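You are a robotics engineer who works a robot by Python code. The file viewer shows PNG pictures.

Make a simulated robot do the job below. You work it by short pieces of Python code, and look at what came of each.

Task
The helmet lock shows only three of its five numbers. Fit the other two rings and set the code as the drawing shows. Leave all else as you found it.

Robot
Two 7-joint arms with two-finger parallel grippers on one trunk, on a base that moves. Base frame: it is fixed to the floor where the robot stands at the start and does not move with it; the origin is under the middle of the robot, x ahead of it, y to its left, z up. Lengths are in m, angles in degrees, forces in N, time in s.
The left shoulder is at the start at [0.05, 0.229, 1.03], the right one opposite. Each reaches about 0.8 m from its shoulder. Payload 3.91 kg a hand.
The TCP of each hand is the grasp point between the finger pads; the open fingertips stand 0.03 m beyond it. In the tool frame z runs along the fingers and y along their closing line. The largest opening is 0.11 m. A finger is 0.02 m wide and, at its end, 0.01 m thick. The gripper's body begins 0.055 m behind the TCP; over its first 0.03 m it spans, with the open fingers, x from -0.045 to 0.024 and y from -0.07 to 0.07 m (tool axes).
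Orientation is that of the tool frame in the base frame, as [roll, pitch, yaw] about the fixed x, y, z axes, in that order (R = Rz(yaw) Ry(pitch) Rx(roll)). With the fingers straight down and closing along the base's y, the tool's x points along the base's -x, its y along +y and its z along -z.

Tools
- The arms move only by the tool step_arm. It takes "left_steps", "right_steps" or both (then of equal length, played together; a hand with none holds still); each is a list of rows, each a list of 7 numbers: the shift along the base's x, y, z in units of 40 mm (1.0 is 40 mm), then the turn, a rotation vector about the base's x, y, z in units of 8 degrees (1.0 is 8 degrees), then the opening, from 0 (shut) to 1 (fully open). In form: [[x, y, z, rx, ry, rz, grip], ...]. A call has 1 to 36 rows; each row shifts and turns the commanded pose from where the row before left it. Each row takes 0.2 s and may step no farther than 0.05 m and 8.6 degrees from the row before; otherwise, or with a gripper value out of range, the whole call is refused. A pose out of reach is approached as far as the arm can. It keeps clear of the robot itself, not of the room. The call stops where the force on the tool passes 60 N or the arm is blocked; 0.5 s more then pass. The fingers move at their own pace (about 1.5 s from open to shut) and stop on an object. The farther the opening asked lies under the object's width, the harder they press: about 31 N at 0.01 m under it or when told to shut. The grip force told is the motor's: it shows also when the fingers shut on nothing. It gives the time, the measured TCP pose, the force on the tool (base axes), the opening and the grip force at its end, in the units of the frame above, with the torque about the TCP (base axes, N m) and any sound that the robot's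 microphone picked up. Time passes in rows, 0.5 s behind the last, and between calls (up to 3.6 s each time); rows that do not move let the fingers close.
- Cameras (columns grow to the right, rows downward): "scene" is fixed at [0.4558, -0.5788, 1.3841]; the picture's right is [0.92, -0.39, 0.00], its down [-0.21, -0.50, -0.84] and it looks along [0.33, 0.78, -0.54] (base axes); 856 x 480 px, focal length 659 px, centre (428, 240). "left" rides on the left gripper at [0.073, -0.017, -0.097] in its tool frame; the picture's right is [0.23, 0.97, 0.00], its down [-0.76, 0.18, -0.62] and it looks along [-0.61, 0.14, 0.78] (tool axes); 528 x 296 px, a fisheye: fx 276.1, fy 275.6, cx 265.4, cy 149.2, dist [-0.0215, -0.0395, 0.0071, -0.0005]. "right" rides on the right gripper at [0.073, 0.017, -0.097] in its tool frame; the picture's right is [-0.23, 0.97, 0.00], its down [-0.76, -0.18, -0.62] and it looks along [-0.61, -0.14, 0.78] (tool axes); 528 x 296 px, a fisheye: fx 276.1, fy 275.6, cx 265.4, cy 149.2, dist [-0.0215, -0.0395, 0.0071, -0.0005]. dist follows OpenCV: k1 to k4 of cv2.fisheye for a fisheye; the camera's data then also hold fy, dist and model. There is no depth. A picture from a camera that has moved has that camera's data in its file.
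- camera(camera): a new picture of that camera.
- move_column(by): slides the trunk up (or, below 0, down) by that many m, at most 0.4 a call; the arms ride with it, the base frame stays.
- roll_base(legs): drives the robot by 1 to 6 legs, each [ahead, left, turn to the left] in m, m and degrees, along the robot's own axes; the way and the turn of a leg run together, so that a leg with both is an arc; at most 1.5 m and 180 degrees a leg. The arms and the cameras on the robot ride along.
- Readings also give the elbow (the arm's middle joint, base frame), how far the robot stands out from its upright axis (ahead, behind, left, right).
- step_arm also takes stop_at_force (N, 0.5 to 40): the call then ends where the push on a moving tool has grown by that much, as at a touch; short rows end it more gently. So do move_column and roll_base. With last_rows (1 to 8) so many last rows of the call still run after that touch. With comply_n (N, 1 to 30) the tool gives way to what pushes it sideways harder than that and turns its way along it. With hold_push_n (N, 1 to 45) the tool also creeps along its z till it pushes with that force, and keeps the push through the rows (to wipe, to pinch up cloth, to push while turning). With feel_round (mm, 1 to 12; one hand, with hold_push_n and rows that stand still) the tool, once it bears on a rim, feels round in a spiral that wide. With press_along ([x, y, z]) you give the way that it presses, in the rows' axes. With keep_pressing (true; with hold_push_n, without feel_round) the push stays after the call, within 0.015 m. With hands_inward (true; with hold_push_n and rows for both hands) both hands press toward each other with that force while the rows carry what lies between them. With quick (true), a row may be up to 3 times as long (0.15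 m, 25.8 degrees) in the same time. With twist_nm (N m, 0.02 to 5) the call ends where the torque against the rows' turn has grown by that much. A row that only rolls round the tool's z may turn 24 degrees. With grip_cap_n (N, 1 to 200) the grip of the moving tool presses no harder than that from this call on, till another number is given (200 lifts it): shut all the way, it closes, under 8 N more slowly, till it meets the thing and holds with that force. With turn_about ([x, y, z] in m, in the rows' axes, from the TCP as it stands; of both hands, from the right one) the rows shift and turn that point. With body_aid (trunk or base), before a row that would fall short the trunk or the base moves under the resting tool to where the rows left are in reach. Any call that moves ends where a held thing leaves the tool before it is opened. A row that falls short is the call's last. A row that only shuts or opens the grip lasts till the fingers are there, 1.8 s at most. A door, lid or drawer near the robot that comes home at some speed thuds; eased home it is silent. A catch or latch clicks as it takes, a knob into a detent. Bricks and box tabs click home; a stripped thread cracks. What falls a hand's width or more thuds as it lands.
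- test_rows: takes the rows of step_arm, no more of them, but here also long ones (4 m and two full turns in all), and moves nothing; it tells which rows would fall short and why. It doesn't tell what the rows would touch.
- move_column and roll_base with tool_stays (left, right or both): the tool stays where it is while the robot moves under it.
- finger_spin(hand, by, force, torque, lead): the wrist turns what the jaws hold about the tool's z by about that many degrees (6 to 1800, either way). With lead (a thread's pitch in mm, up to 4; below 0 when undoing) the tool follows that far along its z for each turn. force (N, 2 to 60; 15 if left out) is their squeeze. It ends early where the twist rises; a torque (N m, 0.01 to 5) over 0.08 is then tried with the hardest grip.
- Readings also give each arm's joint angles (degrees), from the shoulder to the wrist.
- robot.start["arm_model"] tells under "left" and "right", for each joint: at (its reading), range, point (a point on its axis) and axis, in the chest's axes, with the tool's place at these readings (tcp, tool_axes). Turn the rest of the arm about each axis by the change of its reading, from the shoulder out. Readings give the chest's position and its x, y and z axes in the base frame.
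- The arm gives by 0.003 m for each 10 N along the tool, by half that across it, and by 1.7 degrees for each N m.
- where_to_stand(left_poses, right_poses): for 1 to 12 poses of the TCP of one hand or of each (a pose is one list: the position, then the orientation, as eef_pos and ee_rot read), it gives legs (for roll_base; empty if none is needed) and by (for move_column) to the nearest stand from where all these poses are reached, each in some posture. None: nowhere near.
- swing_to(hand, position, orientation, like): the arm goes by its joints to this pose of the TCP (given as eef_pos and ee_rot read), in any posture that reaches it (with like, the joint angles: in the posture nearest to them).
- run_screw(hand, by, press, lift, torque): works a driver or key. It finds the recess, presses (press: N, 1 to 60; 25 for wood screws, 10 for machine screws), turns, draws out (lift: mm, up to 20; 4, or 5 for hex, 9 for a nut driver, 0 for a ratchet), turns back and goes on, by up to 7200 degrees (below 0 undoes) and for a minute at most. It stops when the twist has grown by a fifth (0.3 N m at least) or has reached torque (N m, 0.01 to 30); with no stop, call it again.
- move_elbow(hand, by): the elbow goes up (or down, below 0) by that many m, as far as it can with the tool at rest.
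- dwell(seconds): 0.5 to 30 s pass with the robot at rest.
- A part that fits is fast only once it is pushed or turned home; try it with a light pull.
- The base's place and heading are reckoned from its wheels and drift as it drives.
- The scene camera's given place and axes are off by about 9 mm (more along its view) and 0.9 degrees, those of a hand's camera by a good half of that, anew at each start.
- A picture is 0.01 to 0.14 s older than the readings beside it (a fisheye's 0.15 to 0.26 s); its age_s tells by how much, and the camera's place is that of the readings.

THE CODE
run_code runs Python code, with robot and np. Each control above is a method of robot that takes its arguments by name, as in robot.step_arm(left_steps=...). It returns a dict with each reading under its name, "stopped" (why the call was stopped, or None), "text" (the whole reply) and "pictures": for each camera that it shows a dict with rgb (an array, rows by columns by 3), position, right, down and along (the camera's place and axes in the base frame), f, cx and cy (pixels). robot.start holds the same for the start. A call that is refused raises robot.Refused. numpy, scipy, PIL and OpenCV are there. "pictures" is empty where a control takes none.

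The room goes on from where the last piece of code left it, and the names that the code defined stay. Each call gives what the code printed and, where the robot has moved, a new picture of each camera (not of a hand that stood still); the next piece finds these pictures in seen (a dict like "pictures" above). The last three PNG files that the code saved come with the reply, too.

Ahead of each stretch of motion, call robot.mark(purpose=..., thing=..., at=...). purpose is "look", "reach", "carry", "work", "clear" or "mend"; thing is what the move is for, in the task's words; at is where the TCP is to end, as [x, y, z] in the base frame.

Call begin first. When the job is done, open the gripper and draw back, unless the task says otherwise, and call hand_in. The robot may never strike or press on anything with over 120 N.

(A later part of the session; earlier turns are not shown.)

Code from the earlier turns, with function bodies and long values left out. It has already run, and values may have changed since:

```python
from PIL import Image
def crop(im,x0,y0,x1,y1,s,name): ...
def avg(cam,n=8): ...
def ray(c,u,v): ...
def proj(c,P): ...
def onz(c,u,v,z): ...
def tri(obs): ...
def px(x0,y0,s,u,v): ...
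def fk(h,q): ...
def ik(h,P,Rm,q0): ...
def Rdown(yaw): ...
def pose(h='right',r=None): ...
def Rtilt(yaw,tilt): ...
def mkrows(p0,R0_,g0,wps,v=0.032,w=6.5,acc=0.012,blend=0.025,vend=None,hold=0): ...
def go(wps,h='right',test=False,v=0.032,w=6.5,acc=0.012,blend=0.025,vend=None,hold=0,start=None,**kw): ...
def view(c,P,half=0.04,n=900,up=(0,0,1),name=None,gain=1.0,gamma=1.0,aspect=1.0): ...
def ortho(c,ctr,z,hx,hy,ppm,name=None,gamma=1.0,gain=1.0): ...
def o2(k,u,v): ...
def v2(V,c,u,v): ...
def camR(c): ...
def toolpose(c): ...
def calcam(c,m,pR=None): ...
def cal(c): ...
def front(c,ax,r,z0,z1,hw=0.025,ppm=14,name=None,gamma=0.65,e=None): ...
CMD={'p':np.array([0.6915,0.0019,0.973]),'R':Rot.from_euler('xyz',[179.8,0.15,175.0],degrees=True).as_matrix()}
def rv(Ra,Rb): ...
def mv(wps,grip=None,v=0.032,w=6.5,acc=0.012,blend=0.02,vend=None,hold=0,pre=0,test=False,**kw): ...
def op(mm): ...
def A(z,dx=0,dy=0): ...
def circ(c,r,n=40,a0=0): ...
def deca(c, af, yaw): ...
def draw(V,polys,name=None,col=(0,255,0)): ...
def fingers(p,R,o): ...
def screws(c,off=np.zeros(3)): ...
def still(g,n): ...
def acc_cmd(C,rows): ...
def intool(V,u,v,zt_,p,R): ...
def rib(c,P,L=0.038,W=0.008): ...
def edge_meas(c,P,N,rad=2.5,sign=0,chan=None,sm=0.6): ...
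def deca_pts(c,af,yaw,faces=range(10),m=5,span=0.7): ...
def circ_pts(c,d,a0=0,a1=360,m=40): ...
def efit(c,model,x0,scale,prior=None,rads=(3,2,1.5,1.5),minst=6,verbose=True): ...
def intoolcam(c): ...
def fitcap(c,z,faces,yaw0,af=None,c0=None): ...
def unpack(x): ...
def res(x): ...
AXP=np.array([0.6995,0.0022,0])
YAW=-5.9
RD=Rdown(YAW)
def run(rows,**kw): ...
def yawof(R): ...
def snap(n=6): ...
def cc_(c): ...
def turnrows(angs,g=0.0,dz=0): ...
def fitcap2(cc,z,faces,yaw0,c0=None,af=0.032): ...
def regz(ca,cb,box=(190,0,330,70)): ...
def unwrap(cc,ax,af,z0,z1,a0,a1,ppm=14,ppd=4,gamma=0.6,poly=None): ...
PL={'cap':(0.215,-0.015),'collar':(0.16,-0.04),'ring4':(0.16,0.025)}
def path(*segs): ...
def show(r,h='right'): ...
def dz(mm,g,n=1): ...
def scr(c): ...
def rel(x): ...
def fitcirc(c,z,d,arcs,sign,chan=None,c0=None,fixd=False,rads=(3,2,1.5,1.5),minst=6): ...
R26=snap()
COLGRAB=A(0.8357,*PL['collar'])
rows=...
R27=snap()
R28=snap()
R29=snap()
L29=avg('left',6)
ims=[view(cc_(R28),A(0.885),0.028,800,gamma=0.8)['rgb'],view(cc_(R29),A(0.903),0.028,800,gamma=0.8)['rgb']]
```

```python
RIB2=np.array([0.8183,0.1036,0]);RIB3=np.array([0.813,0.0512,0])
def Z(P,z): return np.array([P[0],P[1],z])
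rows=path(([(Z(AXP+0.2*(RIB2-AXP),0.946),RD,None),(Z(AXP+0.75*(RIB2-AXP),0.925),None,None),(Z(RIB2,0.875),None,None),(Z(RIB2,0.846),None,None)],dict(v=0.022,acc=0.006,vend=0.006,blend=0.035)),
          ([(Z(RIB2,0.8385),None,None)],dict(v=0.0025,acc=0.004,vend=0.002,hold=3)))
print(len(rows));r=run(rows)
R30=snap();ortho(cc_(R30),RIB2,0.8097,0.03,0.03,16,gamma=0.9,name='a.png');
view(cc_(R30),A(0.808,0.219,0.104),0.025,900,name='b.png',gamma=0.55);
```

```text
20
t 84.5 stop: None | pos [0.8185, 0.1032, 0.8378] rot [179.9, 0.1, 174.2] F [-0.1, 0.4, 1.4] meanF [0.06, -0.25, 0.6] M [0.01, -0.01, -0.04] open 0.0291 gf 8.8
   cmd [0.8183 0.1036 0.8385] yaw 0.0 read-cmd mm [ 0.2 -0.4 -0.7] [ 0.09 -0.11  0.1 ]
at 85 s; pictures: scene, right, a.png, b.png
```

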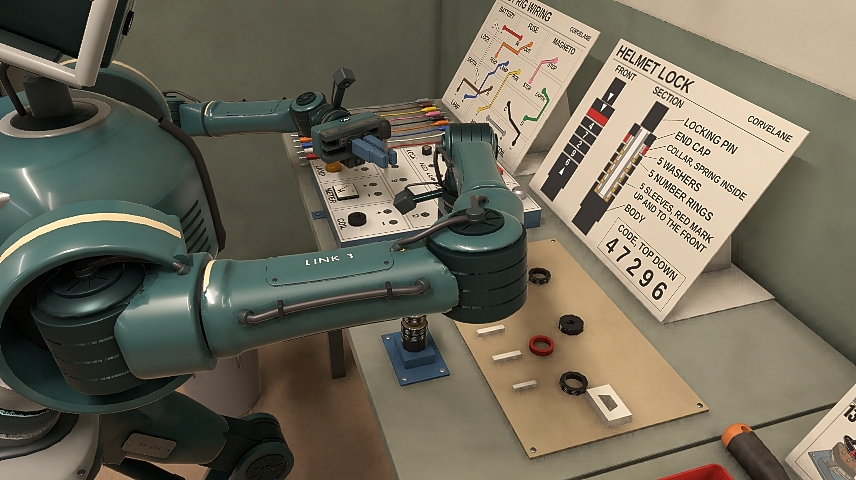

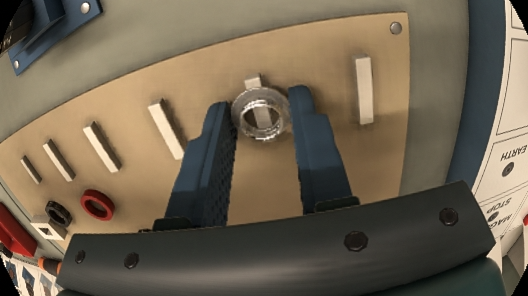

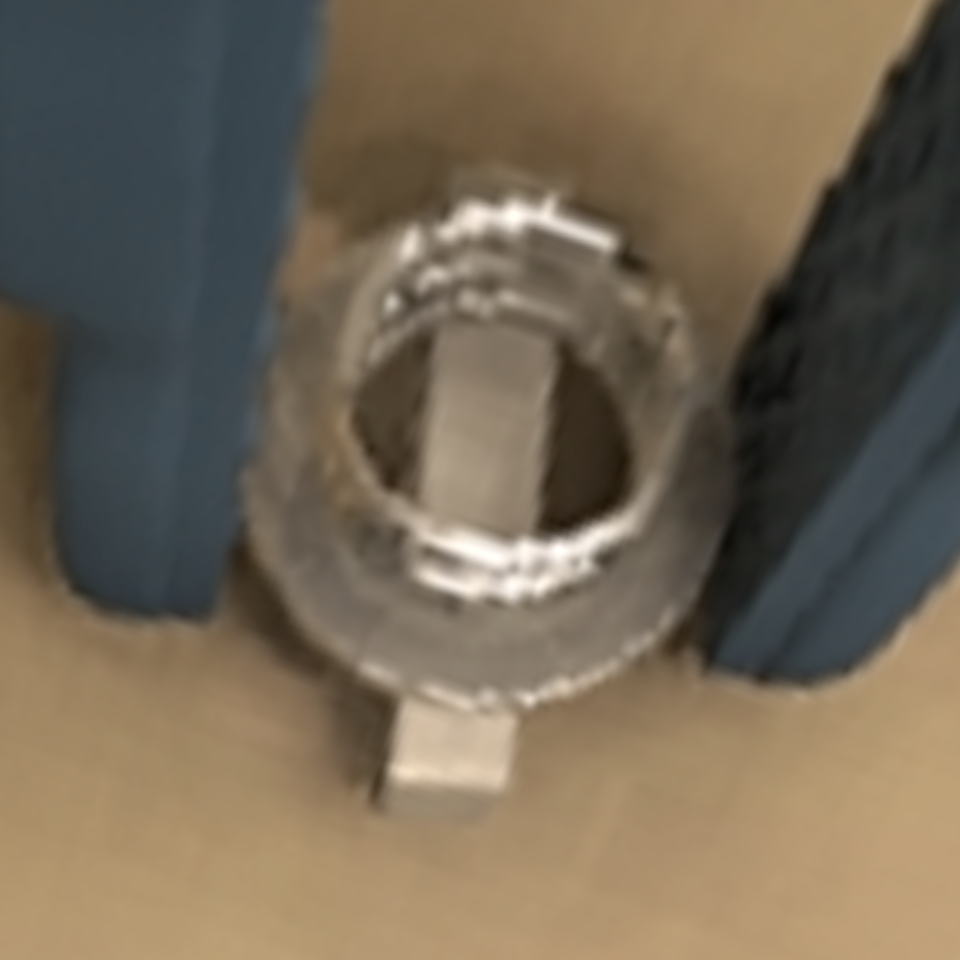

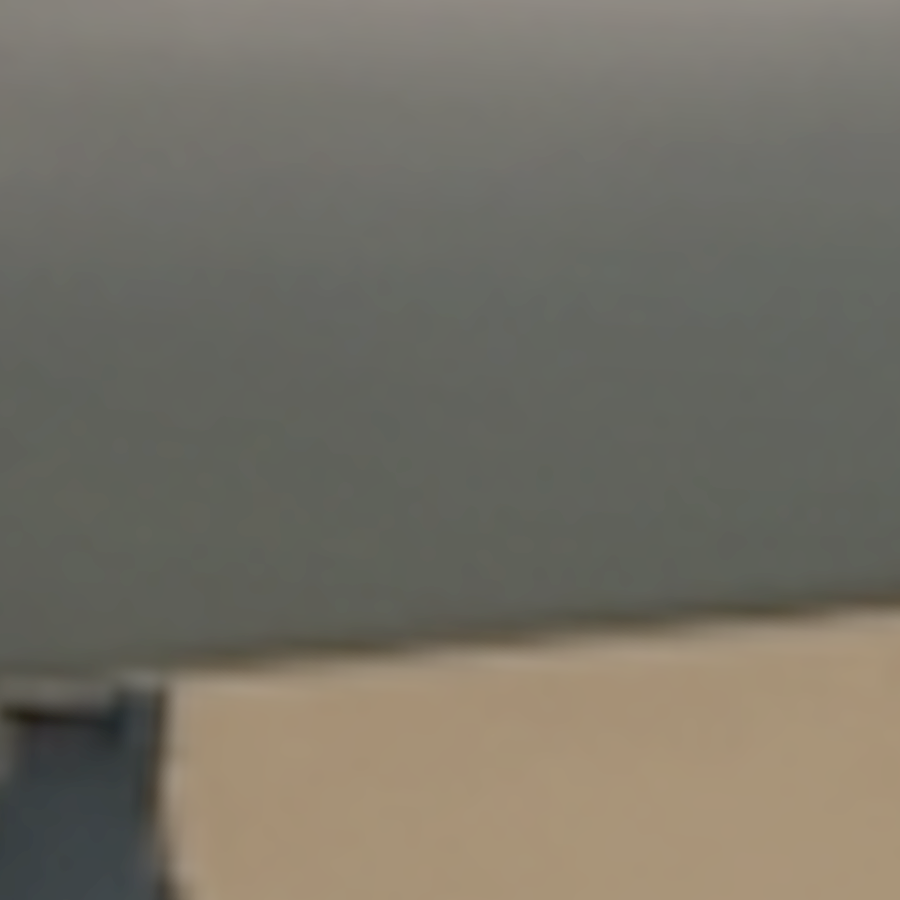

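```python
W5GRAB=Z(RIB2,0.8387)
R4R=Rdown(YAW+20.8)
robot.mark(purpose='reach',thing='number ring 7',at=list(A(0.898)))
rows=path(still(op(41),3),
          ([(Z(RIB2,0.862),None,None)],dict(v=0.012,acc=0.006,vend=0.03)),
          ([(Z(RIB2,0.89),None,None),(Z(AXP+0.5*(RIB2-AXP),0.95),None,None),(A(0.958),R4R,None),(A(0.925),None,None)],dict(vend=0.012,blend=0.03,acc=0.016)),
          ([(A(0.898),None,None)],dict(v=0.008,acc=0.012,vend=0.003,hold=2)))
print(len(rows));r=run(rows)
R31=snap();V=view(cc_(R31),A(0.882),0.025,1100,name='a.png',gamma=0.8);scr(cc_(R31))
ortho(cc_(R31),AXP,0.8742,0.024,0.024,22,gamma=0.8,name='b.png');
```

```text
23
t 89.5 stop: None | pos [0.6997, 0.0015, 0.8958] rot [-179.9, -0.3, -165.1] F [0.3, -0.1, -0.2] meanF [0.0, -0.21, 0.06] M [0.03, 0.0, 0.0] open 0.0411 gf 0.2
   cmd [0.6995 0.0022 0.898 ] yaw 20.8 read-cmd mm [ 0.2 -0.7 -2.2] [-0.17  0.26  0.  ]
screws {'br': [0.2, 0.3], 'fl': [0.1, 0.6], 'fr': [-0.0, 0.4]} [0.09 0.44]
at 90 s; pictures: scene, right, a.png, b.png
```

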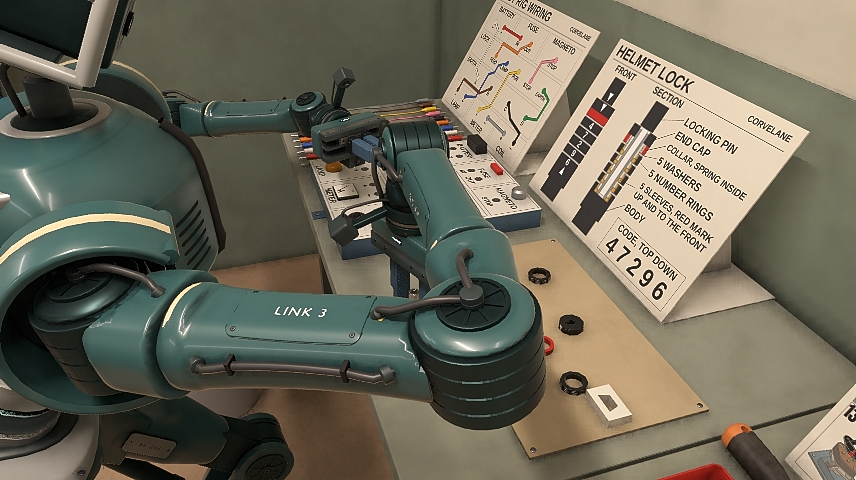

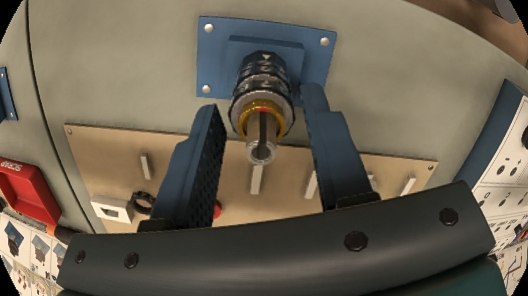

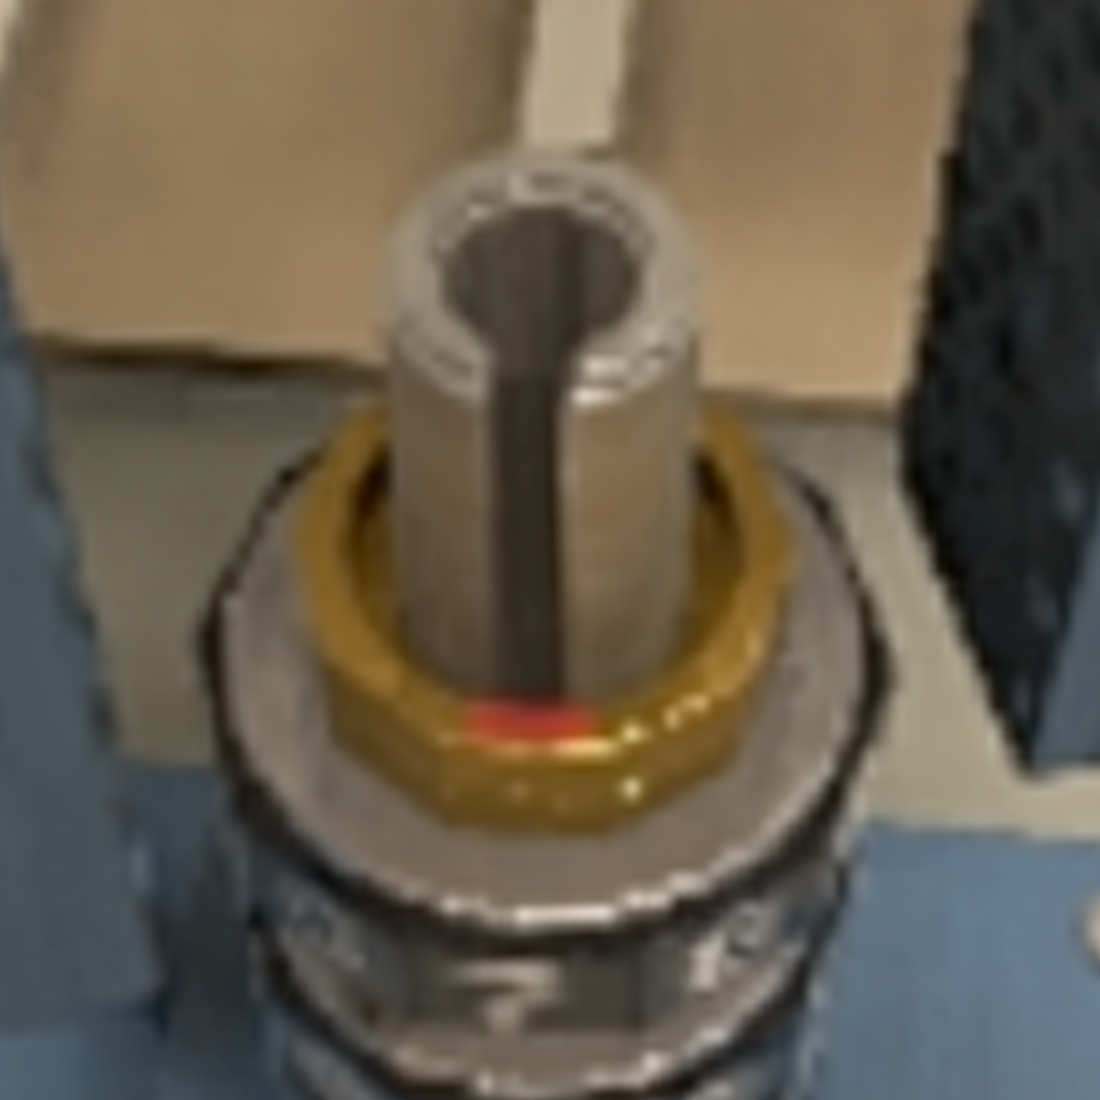

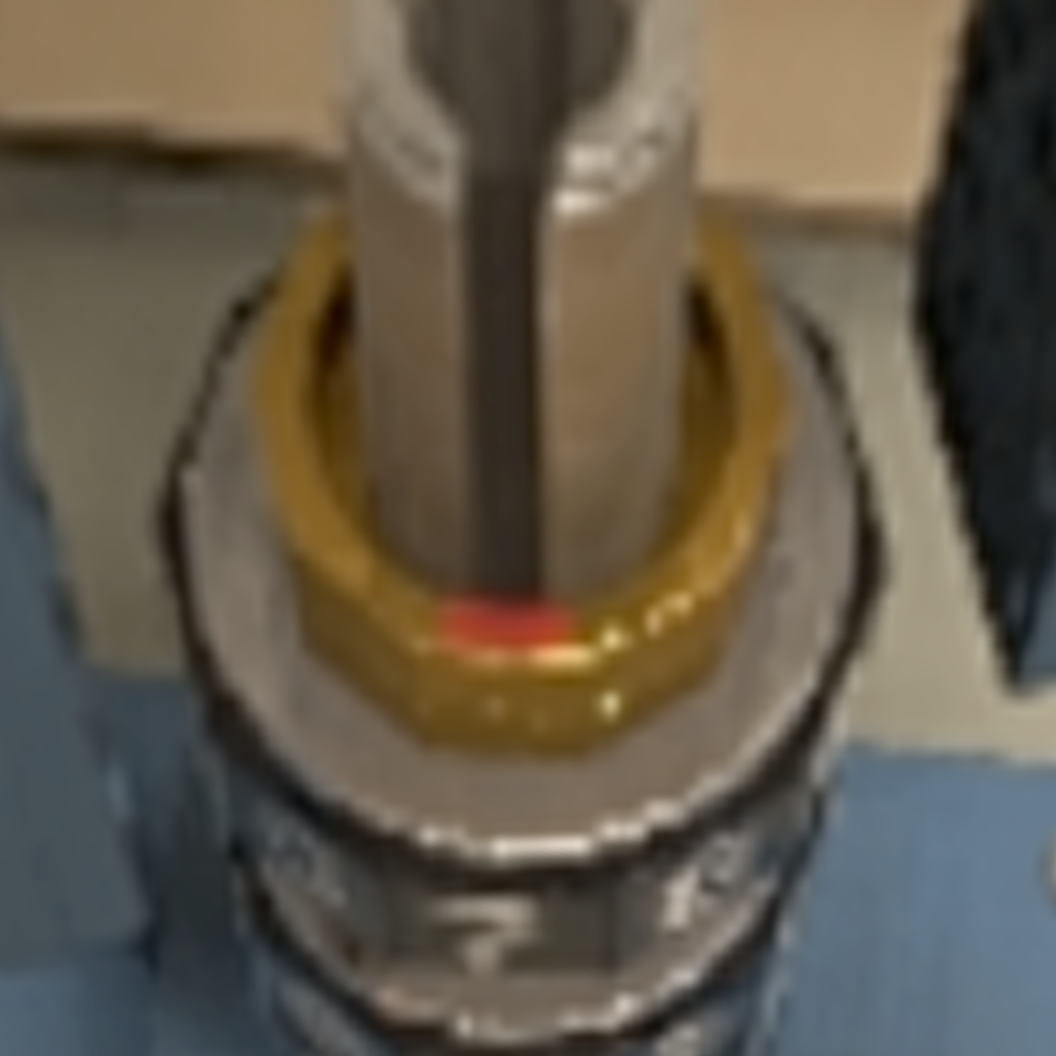

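```python
r=run(still(0.0,5),grip_cap_n=10)
R32=snap();scr(cc_(R32))
robot.mark(purpose='carry',thing='number ring 7',at=list(A(0.8355,*PL['ring4'])))
r=run(path(([(A(0.944),None,None)],dict(v=0.004,acc=0.0015,hold=2))))
R33=snap();L33=avg('left',6);scr(cc_(R33))
ims=[view(cc_(R32),A(0.878),0.028,800,gamma=0.8)['rgb'],view(cc_(R33),A(0.902),0.033,800,gamma=0.8)['rgb']]
Image.fromarray(np.hstack(ims)).save('a.png');crop(L33['rgb'],300,40,380,160,9,'b.png')
```

```text
t 91.9 stop: None | pos [0.6996, 0.0015, 0.8957] rot [-179.9, -0.3, -165.1] F [0.5, -0.5, -0.3] meanF [0.13, -0.15, 0.11] M [0.03, -0.02, -0.01] open 0.032 gf 7.8
   cmd [0.6995 0.0022 0.898 ] yaw 20.8 read-cmd mm [ 0.1 -0.7 -2.3] [-0.17  0.26  0.  ]
screws {'br': [0.7, 0.1], 'fl': [0.4, 0.7], 'fr': [0.2, 0.3]} [0.43 0.35]
t 95.2 stop: None | pos [0.6988, 0.0001, 0.9434] rot [-179.9, -0.3, -165.1] F [-0.3, 0.1, -0.2] meanF [-0.05, 0.35, 0.26] M [0.05, 0.02, 0.0] open 0.032 gf 8.4
   cmd [0.6995 0.0022 0.944 ] yaw 20.8 read-cmd mm [-0.7 -2.1 -0.6] [-0.17  0.26  0.  ]
screws {'bl': [1.2, 1.0], 'br': [1.1, 0.6], 'fl': [1.0, 1.0], 'fr': [0.9, 0.7]} [1.05 0.8 ]
at 95 s; pictures: scene, right, a.png, b.png
```

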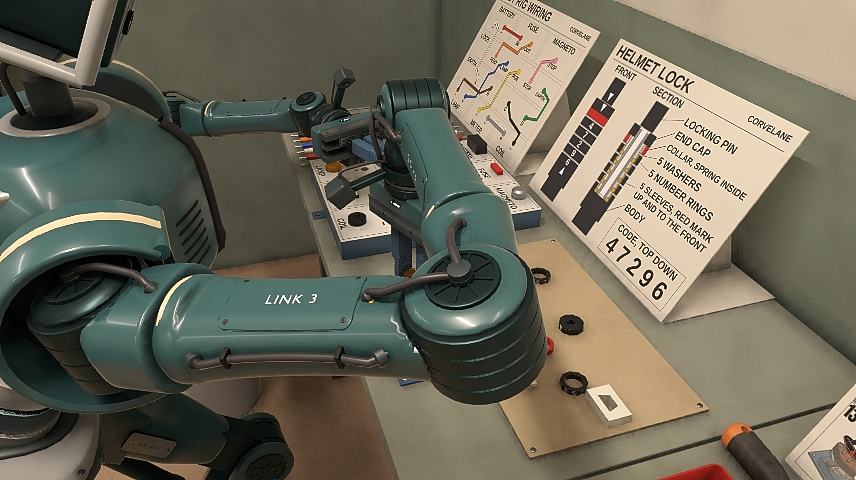

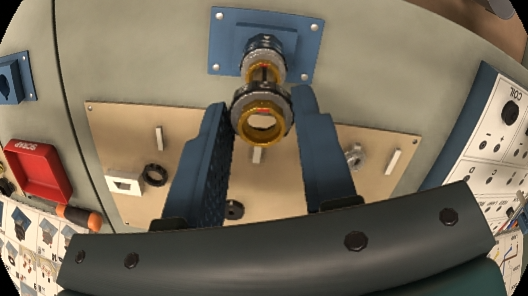

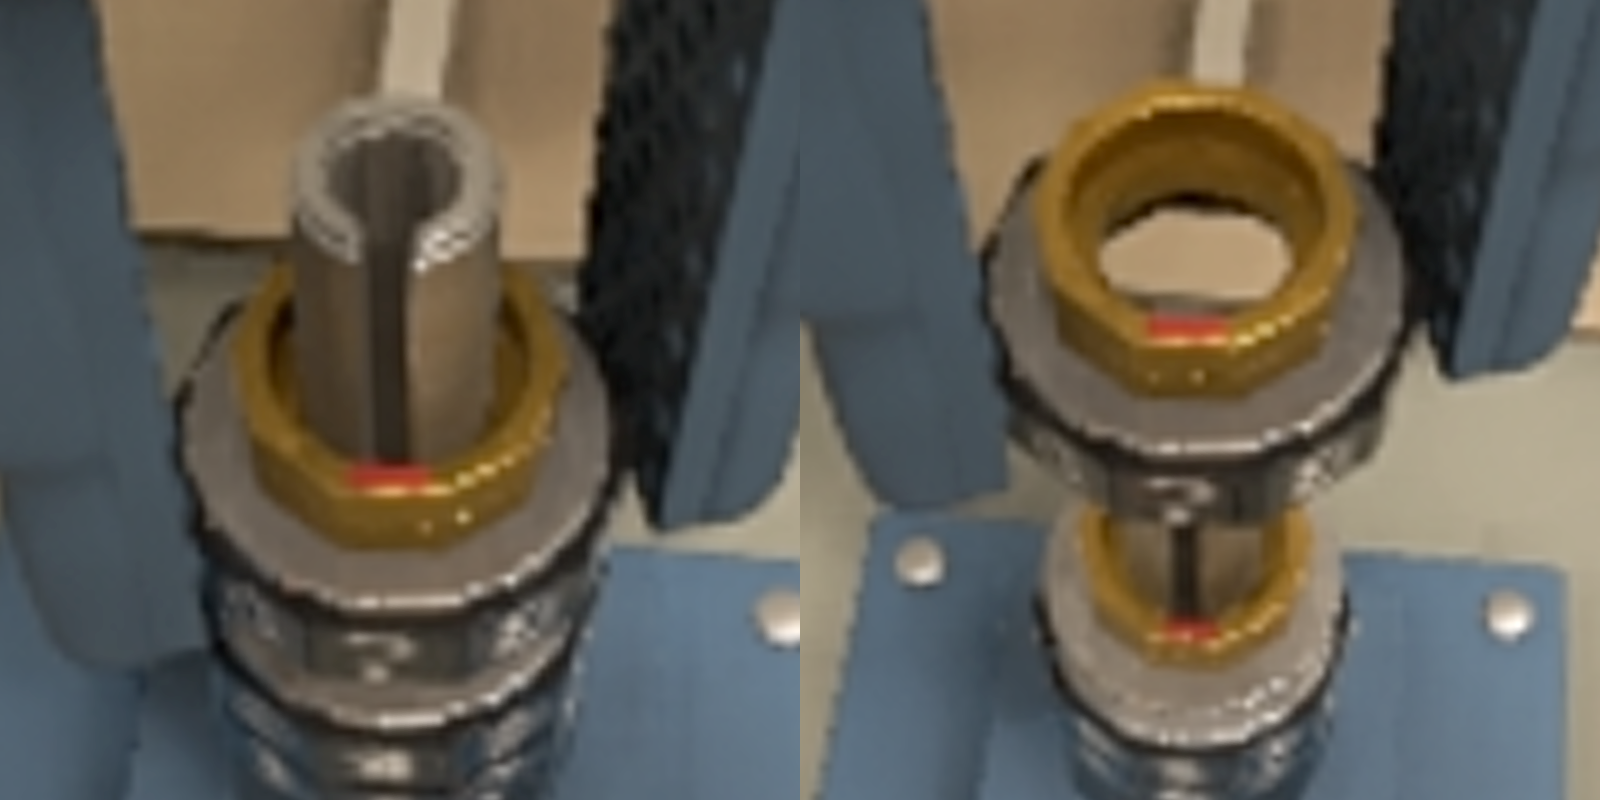

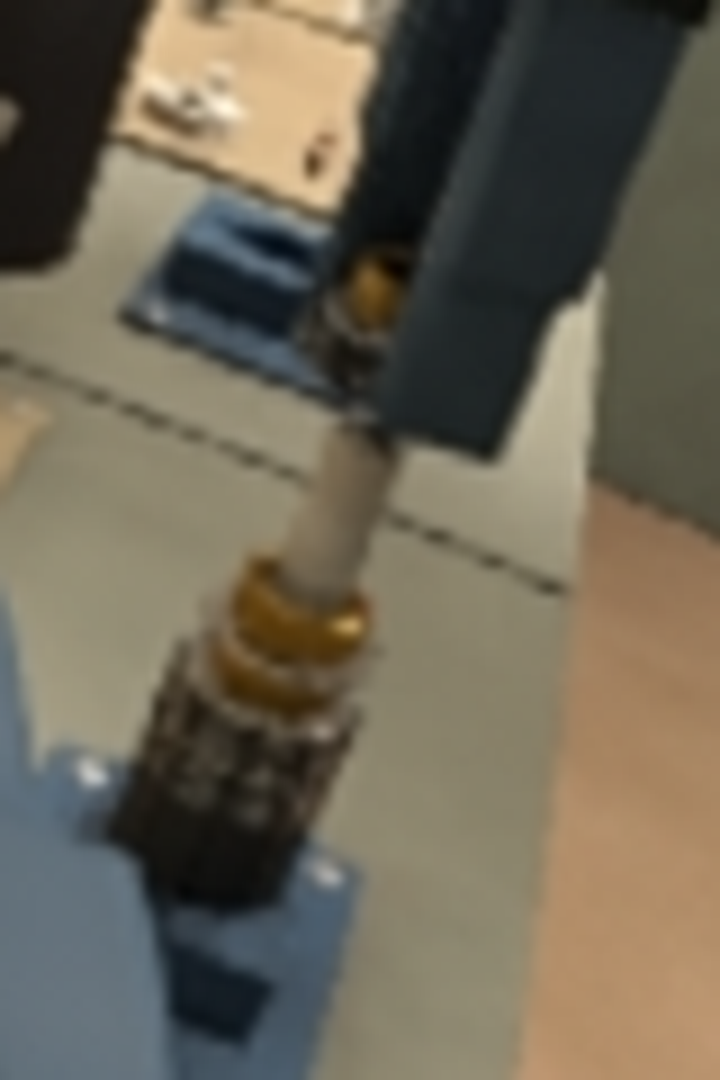

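```python
R33['read']=pose()
rows=path(([(A(0.95,0.025,0.004),None,None),(A(0.93,0.11,0.017),None,None),(A(0.875,*PL['ring4']),None,None),(A(0.845,*PL['ring4']),None,None)],dict(v=0.022,acc=0.006,vend=0.006,blend=0.035)),
          ([(A(0.836,*PL['ring4']),None,None)],dict(v=0.0025,acc=0.004,vend=0.0012,hold=3)))
print(len(rows));r=run(rows)
R34=snap();view(cc_(R34),A(0.812,*PL['ring4']),0.028,900,name='a.png',gamma=0.8);
view(cc_(R34),A(0.808,0.219,0.104),0.025,900,name='b.png',gamma=0.55);
```

```text
21
t 99.5 stop: None | pos [0.862, 0.0107, 0.8351] rot [-179.9, -0.3, -165.1] F [0.6, 0.0, 1.1] meanF [-0.16, -0.28, 0.82] M [-0.02, -0.03, -0.01] open 0.032 gf 7.7
   cmd [0.8612 0.0106 0.836 ] yaw 20.8 read-cmd mm [ 0.8  0.1 -0.9] [-0.17  0.26  0.  ]
at 100 s; pictures: scene, right, a.png, b.png
```

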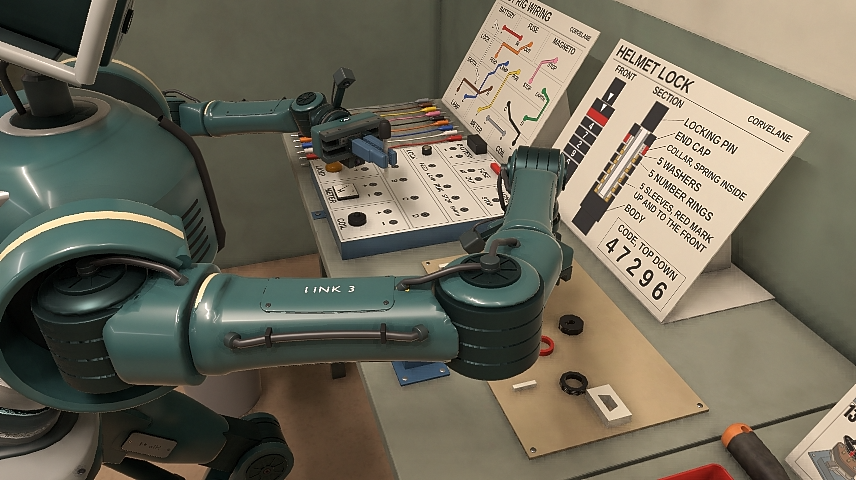

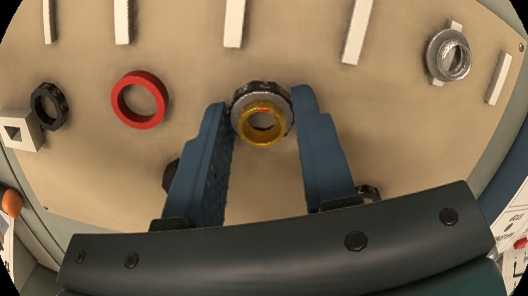

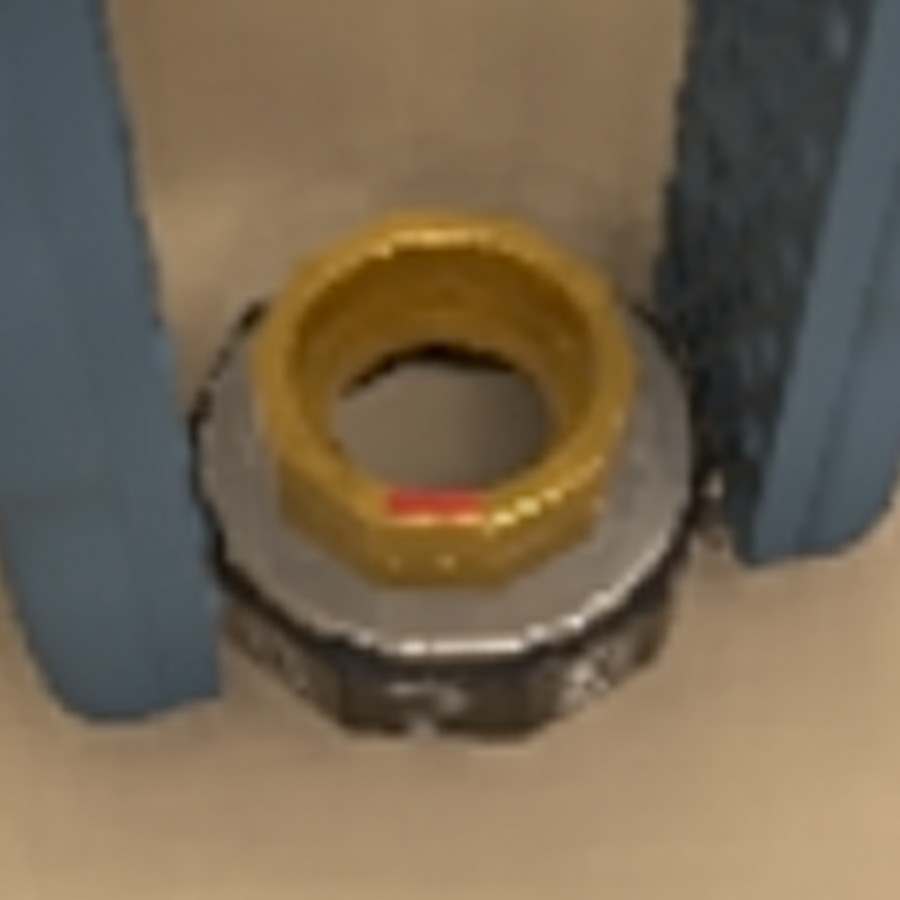

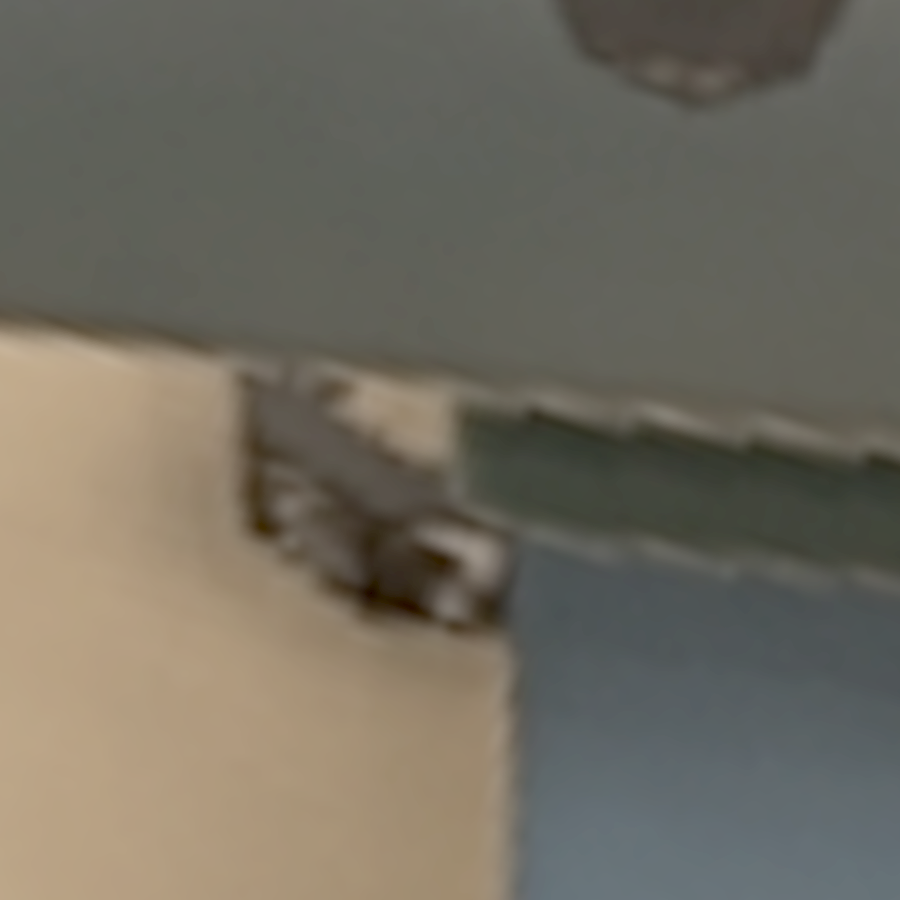

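```python
R4GRAB=A(0.8363,*PL['ring4'])
robot.mark(purpose='reach',thing='middle washer with sleeve',at=list(A(0.8915)))
rows=path(still(op(41),3),
          ([(A(0.866,*PL['ring4']),None,None)],dict(v=0.012,acc=0.006,vend=0.03)),
          ([(A(0.895,*PL['ring4']),None,None),(A(0.95,0.08,0.012),None,None),(A(0.958),R4R,None),(A(0.92),None,None)],dict(vend=0.012,blend=0.03,acc=0.016)),
          ([(A(0.8915),None,None)],dict(v=0.008,acc=0.012,vend=0.003,hold=2)))
print(len(rows));r=run(rows)
R35=snap();V=view(cc_(R35),A(0.878),0.028,1100,name='a.png',gamma=0.8);scr(cc_(R35))
ortho(cc_(R35),AXP,0.8658,0.024,0.024,22,gamma=0.8,name='b.png');
```

```text
24
t 104.7 stop: None | pos [0.7, 0.0023, 0.8916] rot [-179.9, 0.0, -165.0] F [0.1, 0.1, -0.5] meanF [-0.09, -0.47, 0.03] M [0.0, -0.01, -0.01] open 0.0405 gf 0.0
   cmd [0.6995 0.0022 0.8915] yaw 20.8 read-cmd mm [0.5 0.1 0.1] [-0.1  -0.03  0.1 ]
screws {'br': [0.4, 0.2], 'fl': [0.3, 0.8], 'fr': [0.2, 0.3]} [0.29 0.44]
at 105 s; pictures: scene, right, a.png, b.png
```

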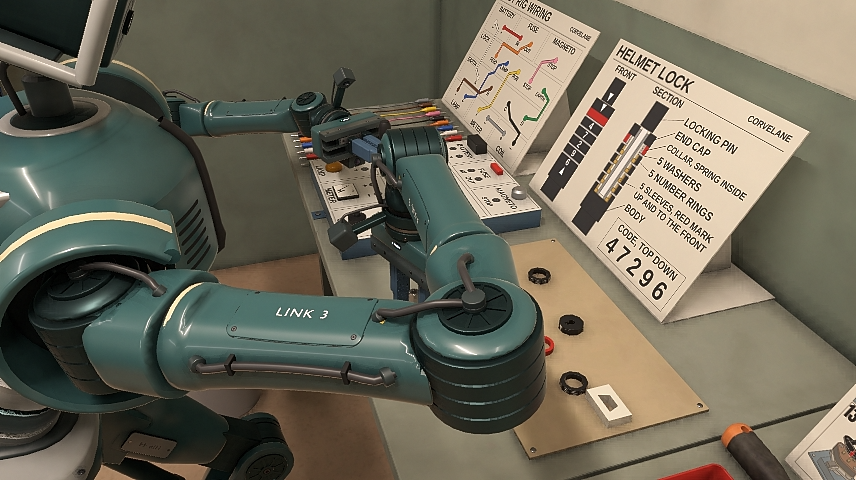

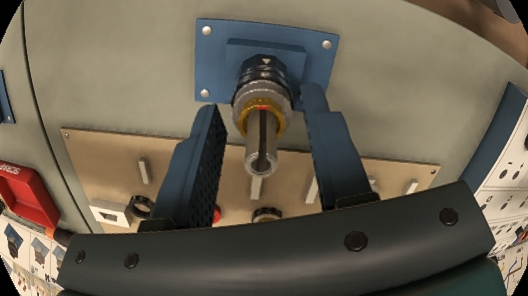

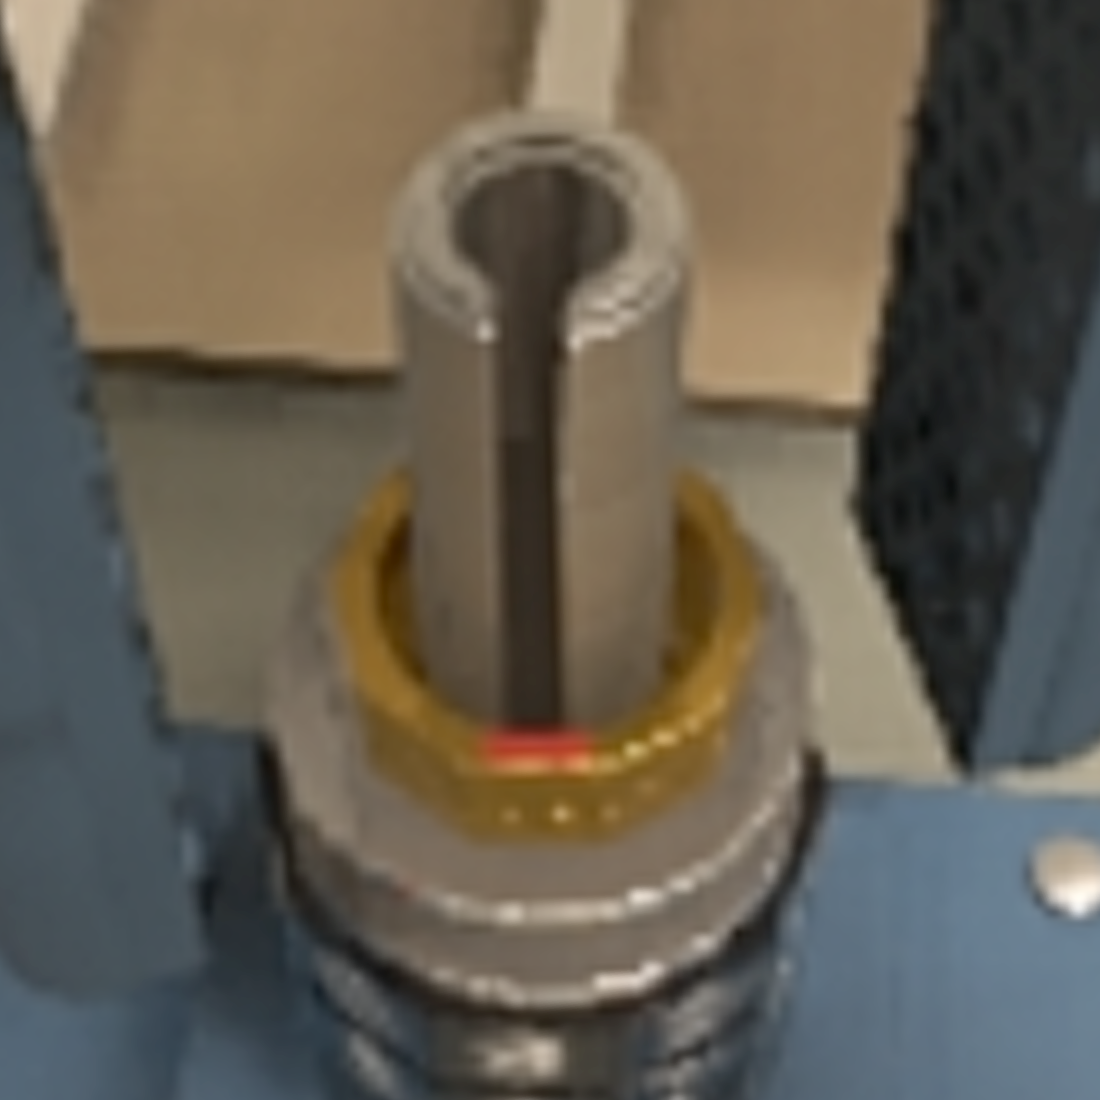

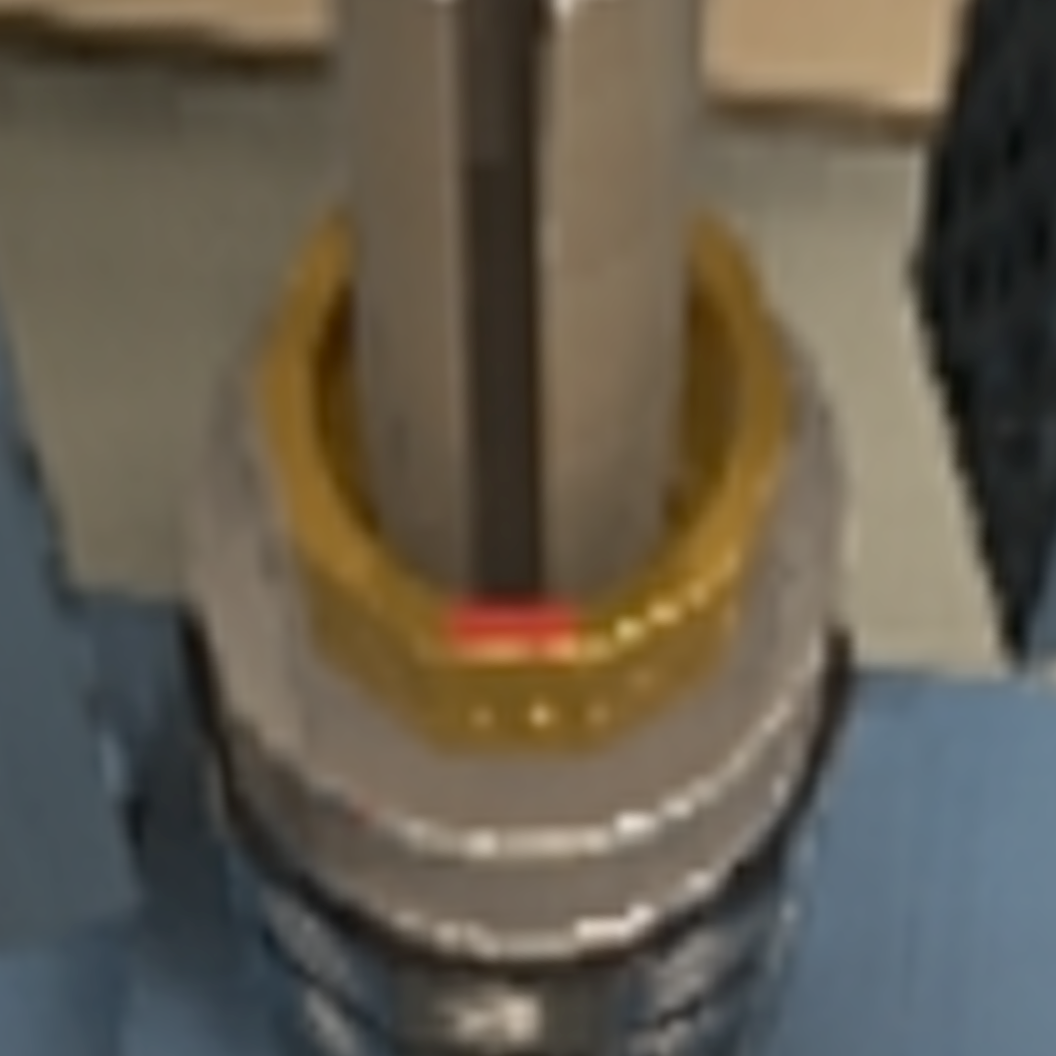

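```python
r=run([[0,0.0003/0.04,0,0,0,0,0.0]]+still(0.0,4),grip_cap_n=10)
R36=snap();scr(cc_(R36))
robot.mark(purpose='carry',thing='middle washer with sleeve',at=list(Z(RIB3,0.8385)))
r=run(path(([(CMD['p']+[0,0,0.049],None,None)],dict(v=0.004,acc=0.0015,hold=2))))
R37=snap();R37['read']=pose();L37=avg('left',6);scr(cc_(R37))
ims=[view(cc_(R36),A(0.872),0.028,800,gamma=0.8)['rgb'],view(cc_(R37),A(0.902),0.033,800,gamma=0.8)['rgb']]
Image.fromarray(np.hstack(ims)).save('a.png');crop(L37['rgb'],300,40,380,160,9,'b.png')
```

```text
t 106.9 stop: None | pos [0.7, 0.0024, 0.8918] rot [-180.0, 0.0, -165.0] F [-0.6, 0.6, 0.5] meanF [-0.39, 0.31, -0.07] M [-0.02, -0.02, -0.01] open 0.0286 gf 8.0
   cmd [0.6995 0.0025 0.8915] yaw 20.8 read-cmd mm [ 0.5 -0.1  0.3] [-0.  -0.   0.1]
screws {'bl': [0.0, 3.1], 'br': [0.2, 0.4], 'fl': [0.2, 0.9], 'fr': [0.0, 0.6]} [0.11 1.24]
t 110.4 stop: None | pos [0.6996, 0.0018, 0.9391] rot [-180.0, 0.0, -165.0] F [0.8, -1.3, -0.3] meanF [-0.07, -0.11, 0.13] M [0.02, 0.02, 0.0] open 0.0286 gf 7.7
   cmd [0.6995 0.0025 0.9405] yaw 20.8 read-cmd mm [ 0.1 -0.7 -1.4] [-0.  -0.   0.1]
screws {'bl': [1.1, 1.0], 'br': [0.9, 0.4], 'fl': [0.6, 1.1], 'fr': [0.6, 0.4]} [0.79 0.73]
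at 110 s; pictures: scene, right, a.png, b.png
```

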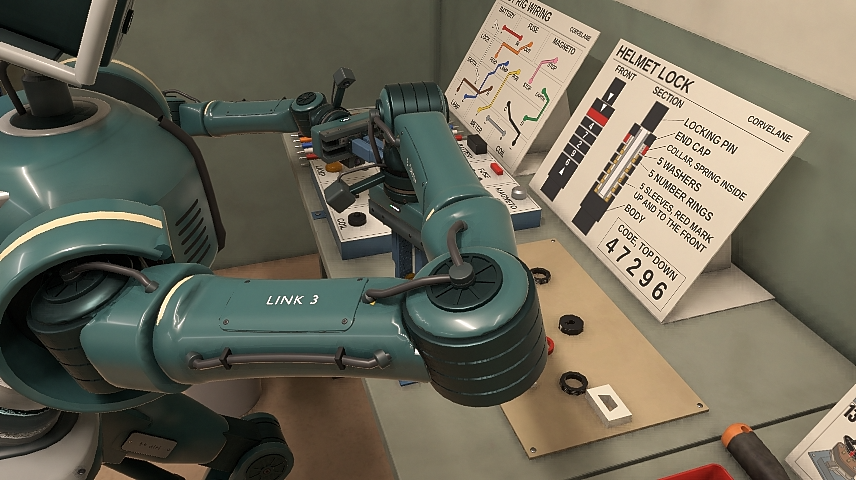

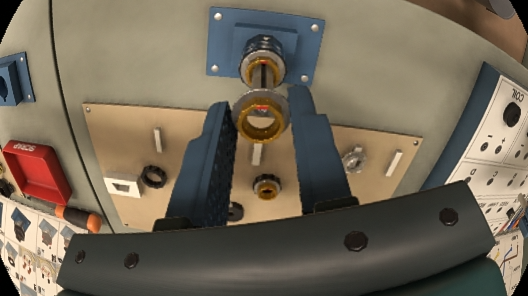

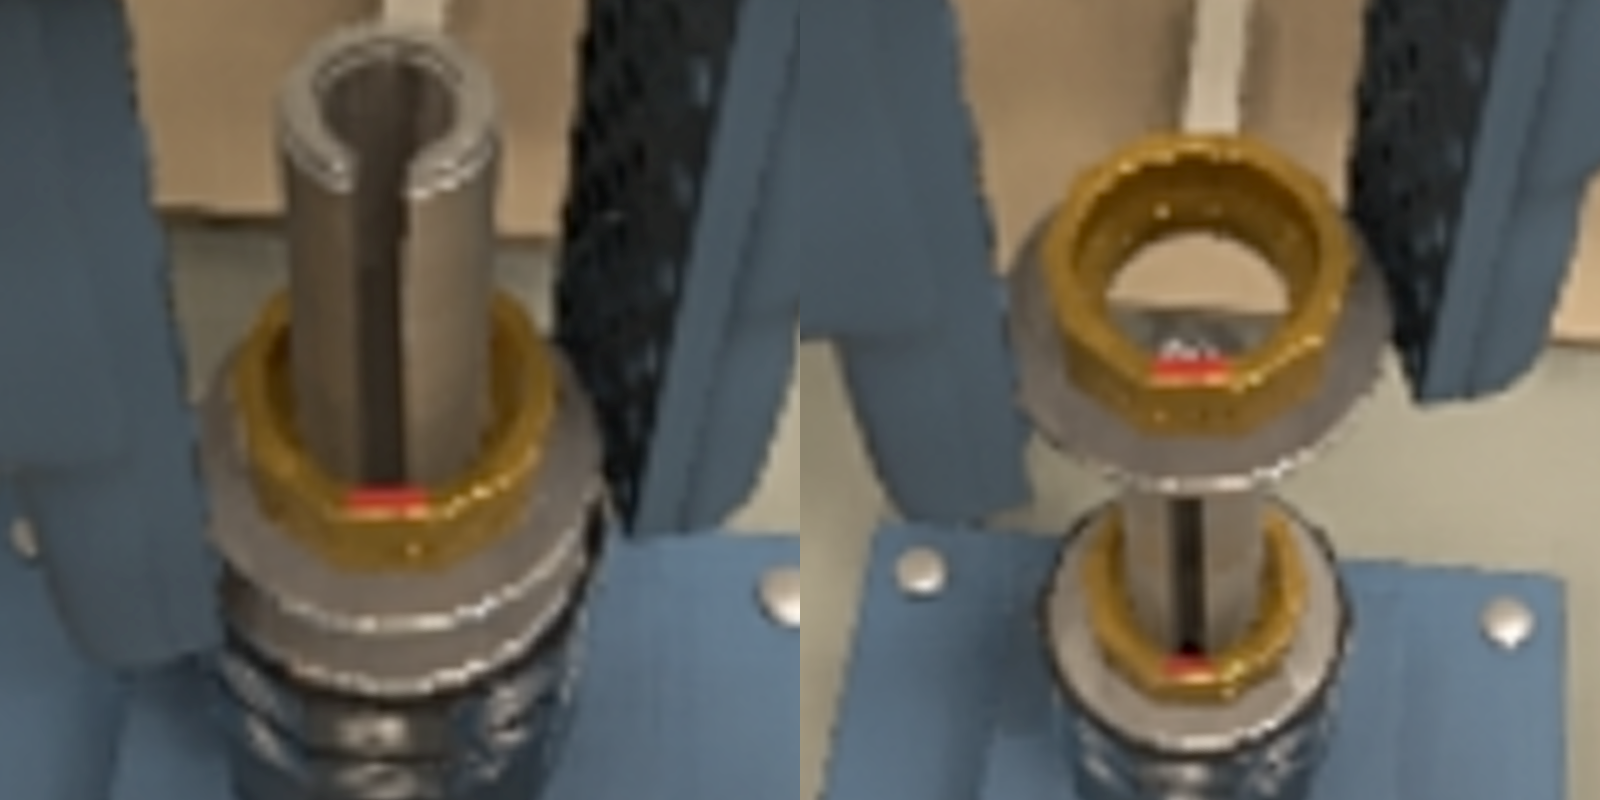

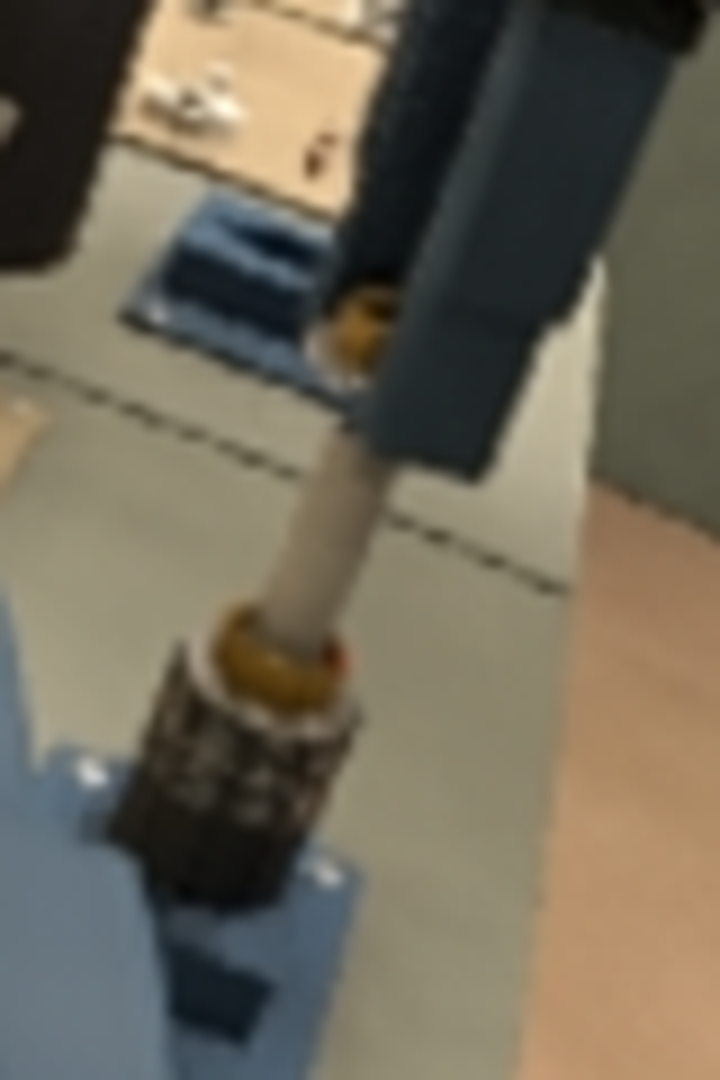

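```python
R3P=RIB3+np.array([0.0,0.0003,0])
rows=path(([(Z(AXP+0.25*(R3P-AXP),0.946),None,None),(Z(AXP+0.8*(R3P-AXP),0.925),None,None),(Z(R3P,0.88),None,None),(Z(R3P,0.847),None,None)],dict(v=0.022,acc=0.006,vend=0.006,blend=0.035)),
          ([(Z(R3P,0.8390),None,None)],dict(v=0.0025,acc=0.004,vend=0.0012,hold=3)))
print(len(rows));r=run(rows)
R38=snap();ortho(cc_(R38),R3P,0.812,0.03,0.03,16,gamma=0.9,name='a.png');
view(cc_(R38),A(0.808,0.163,-0.112),0.025,900,name='b.png',gamma=0.55);
```

```text
20
t 114.5 stop: None | pos [0.8121, 0.0508, 0.8375] rot [-180.0, 0.0, -165.0] F [0.2, 0.1, -0.6] meanF [0.18, -0.06, 0.21] M [0.02, -0.02, 0.02] open 0.0286 gf 7.8
   cmd [0.813  0.0515 0.839 ] yaw 20.8 read-cmd mm [-0.9 -0.7 -1.5] [-0.  -0.   0.1]
at 115 s; pictures: scene, right, a.png, b.png
```

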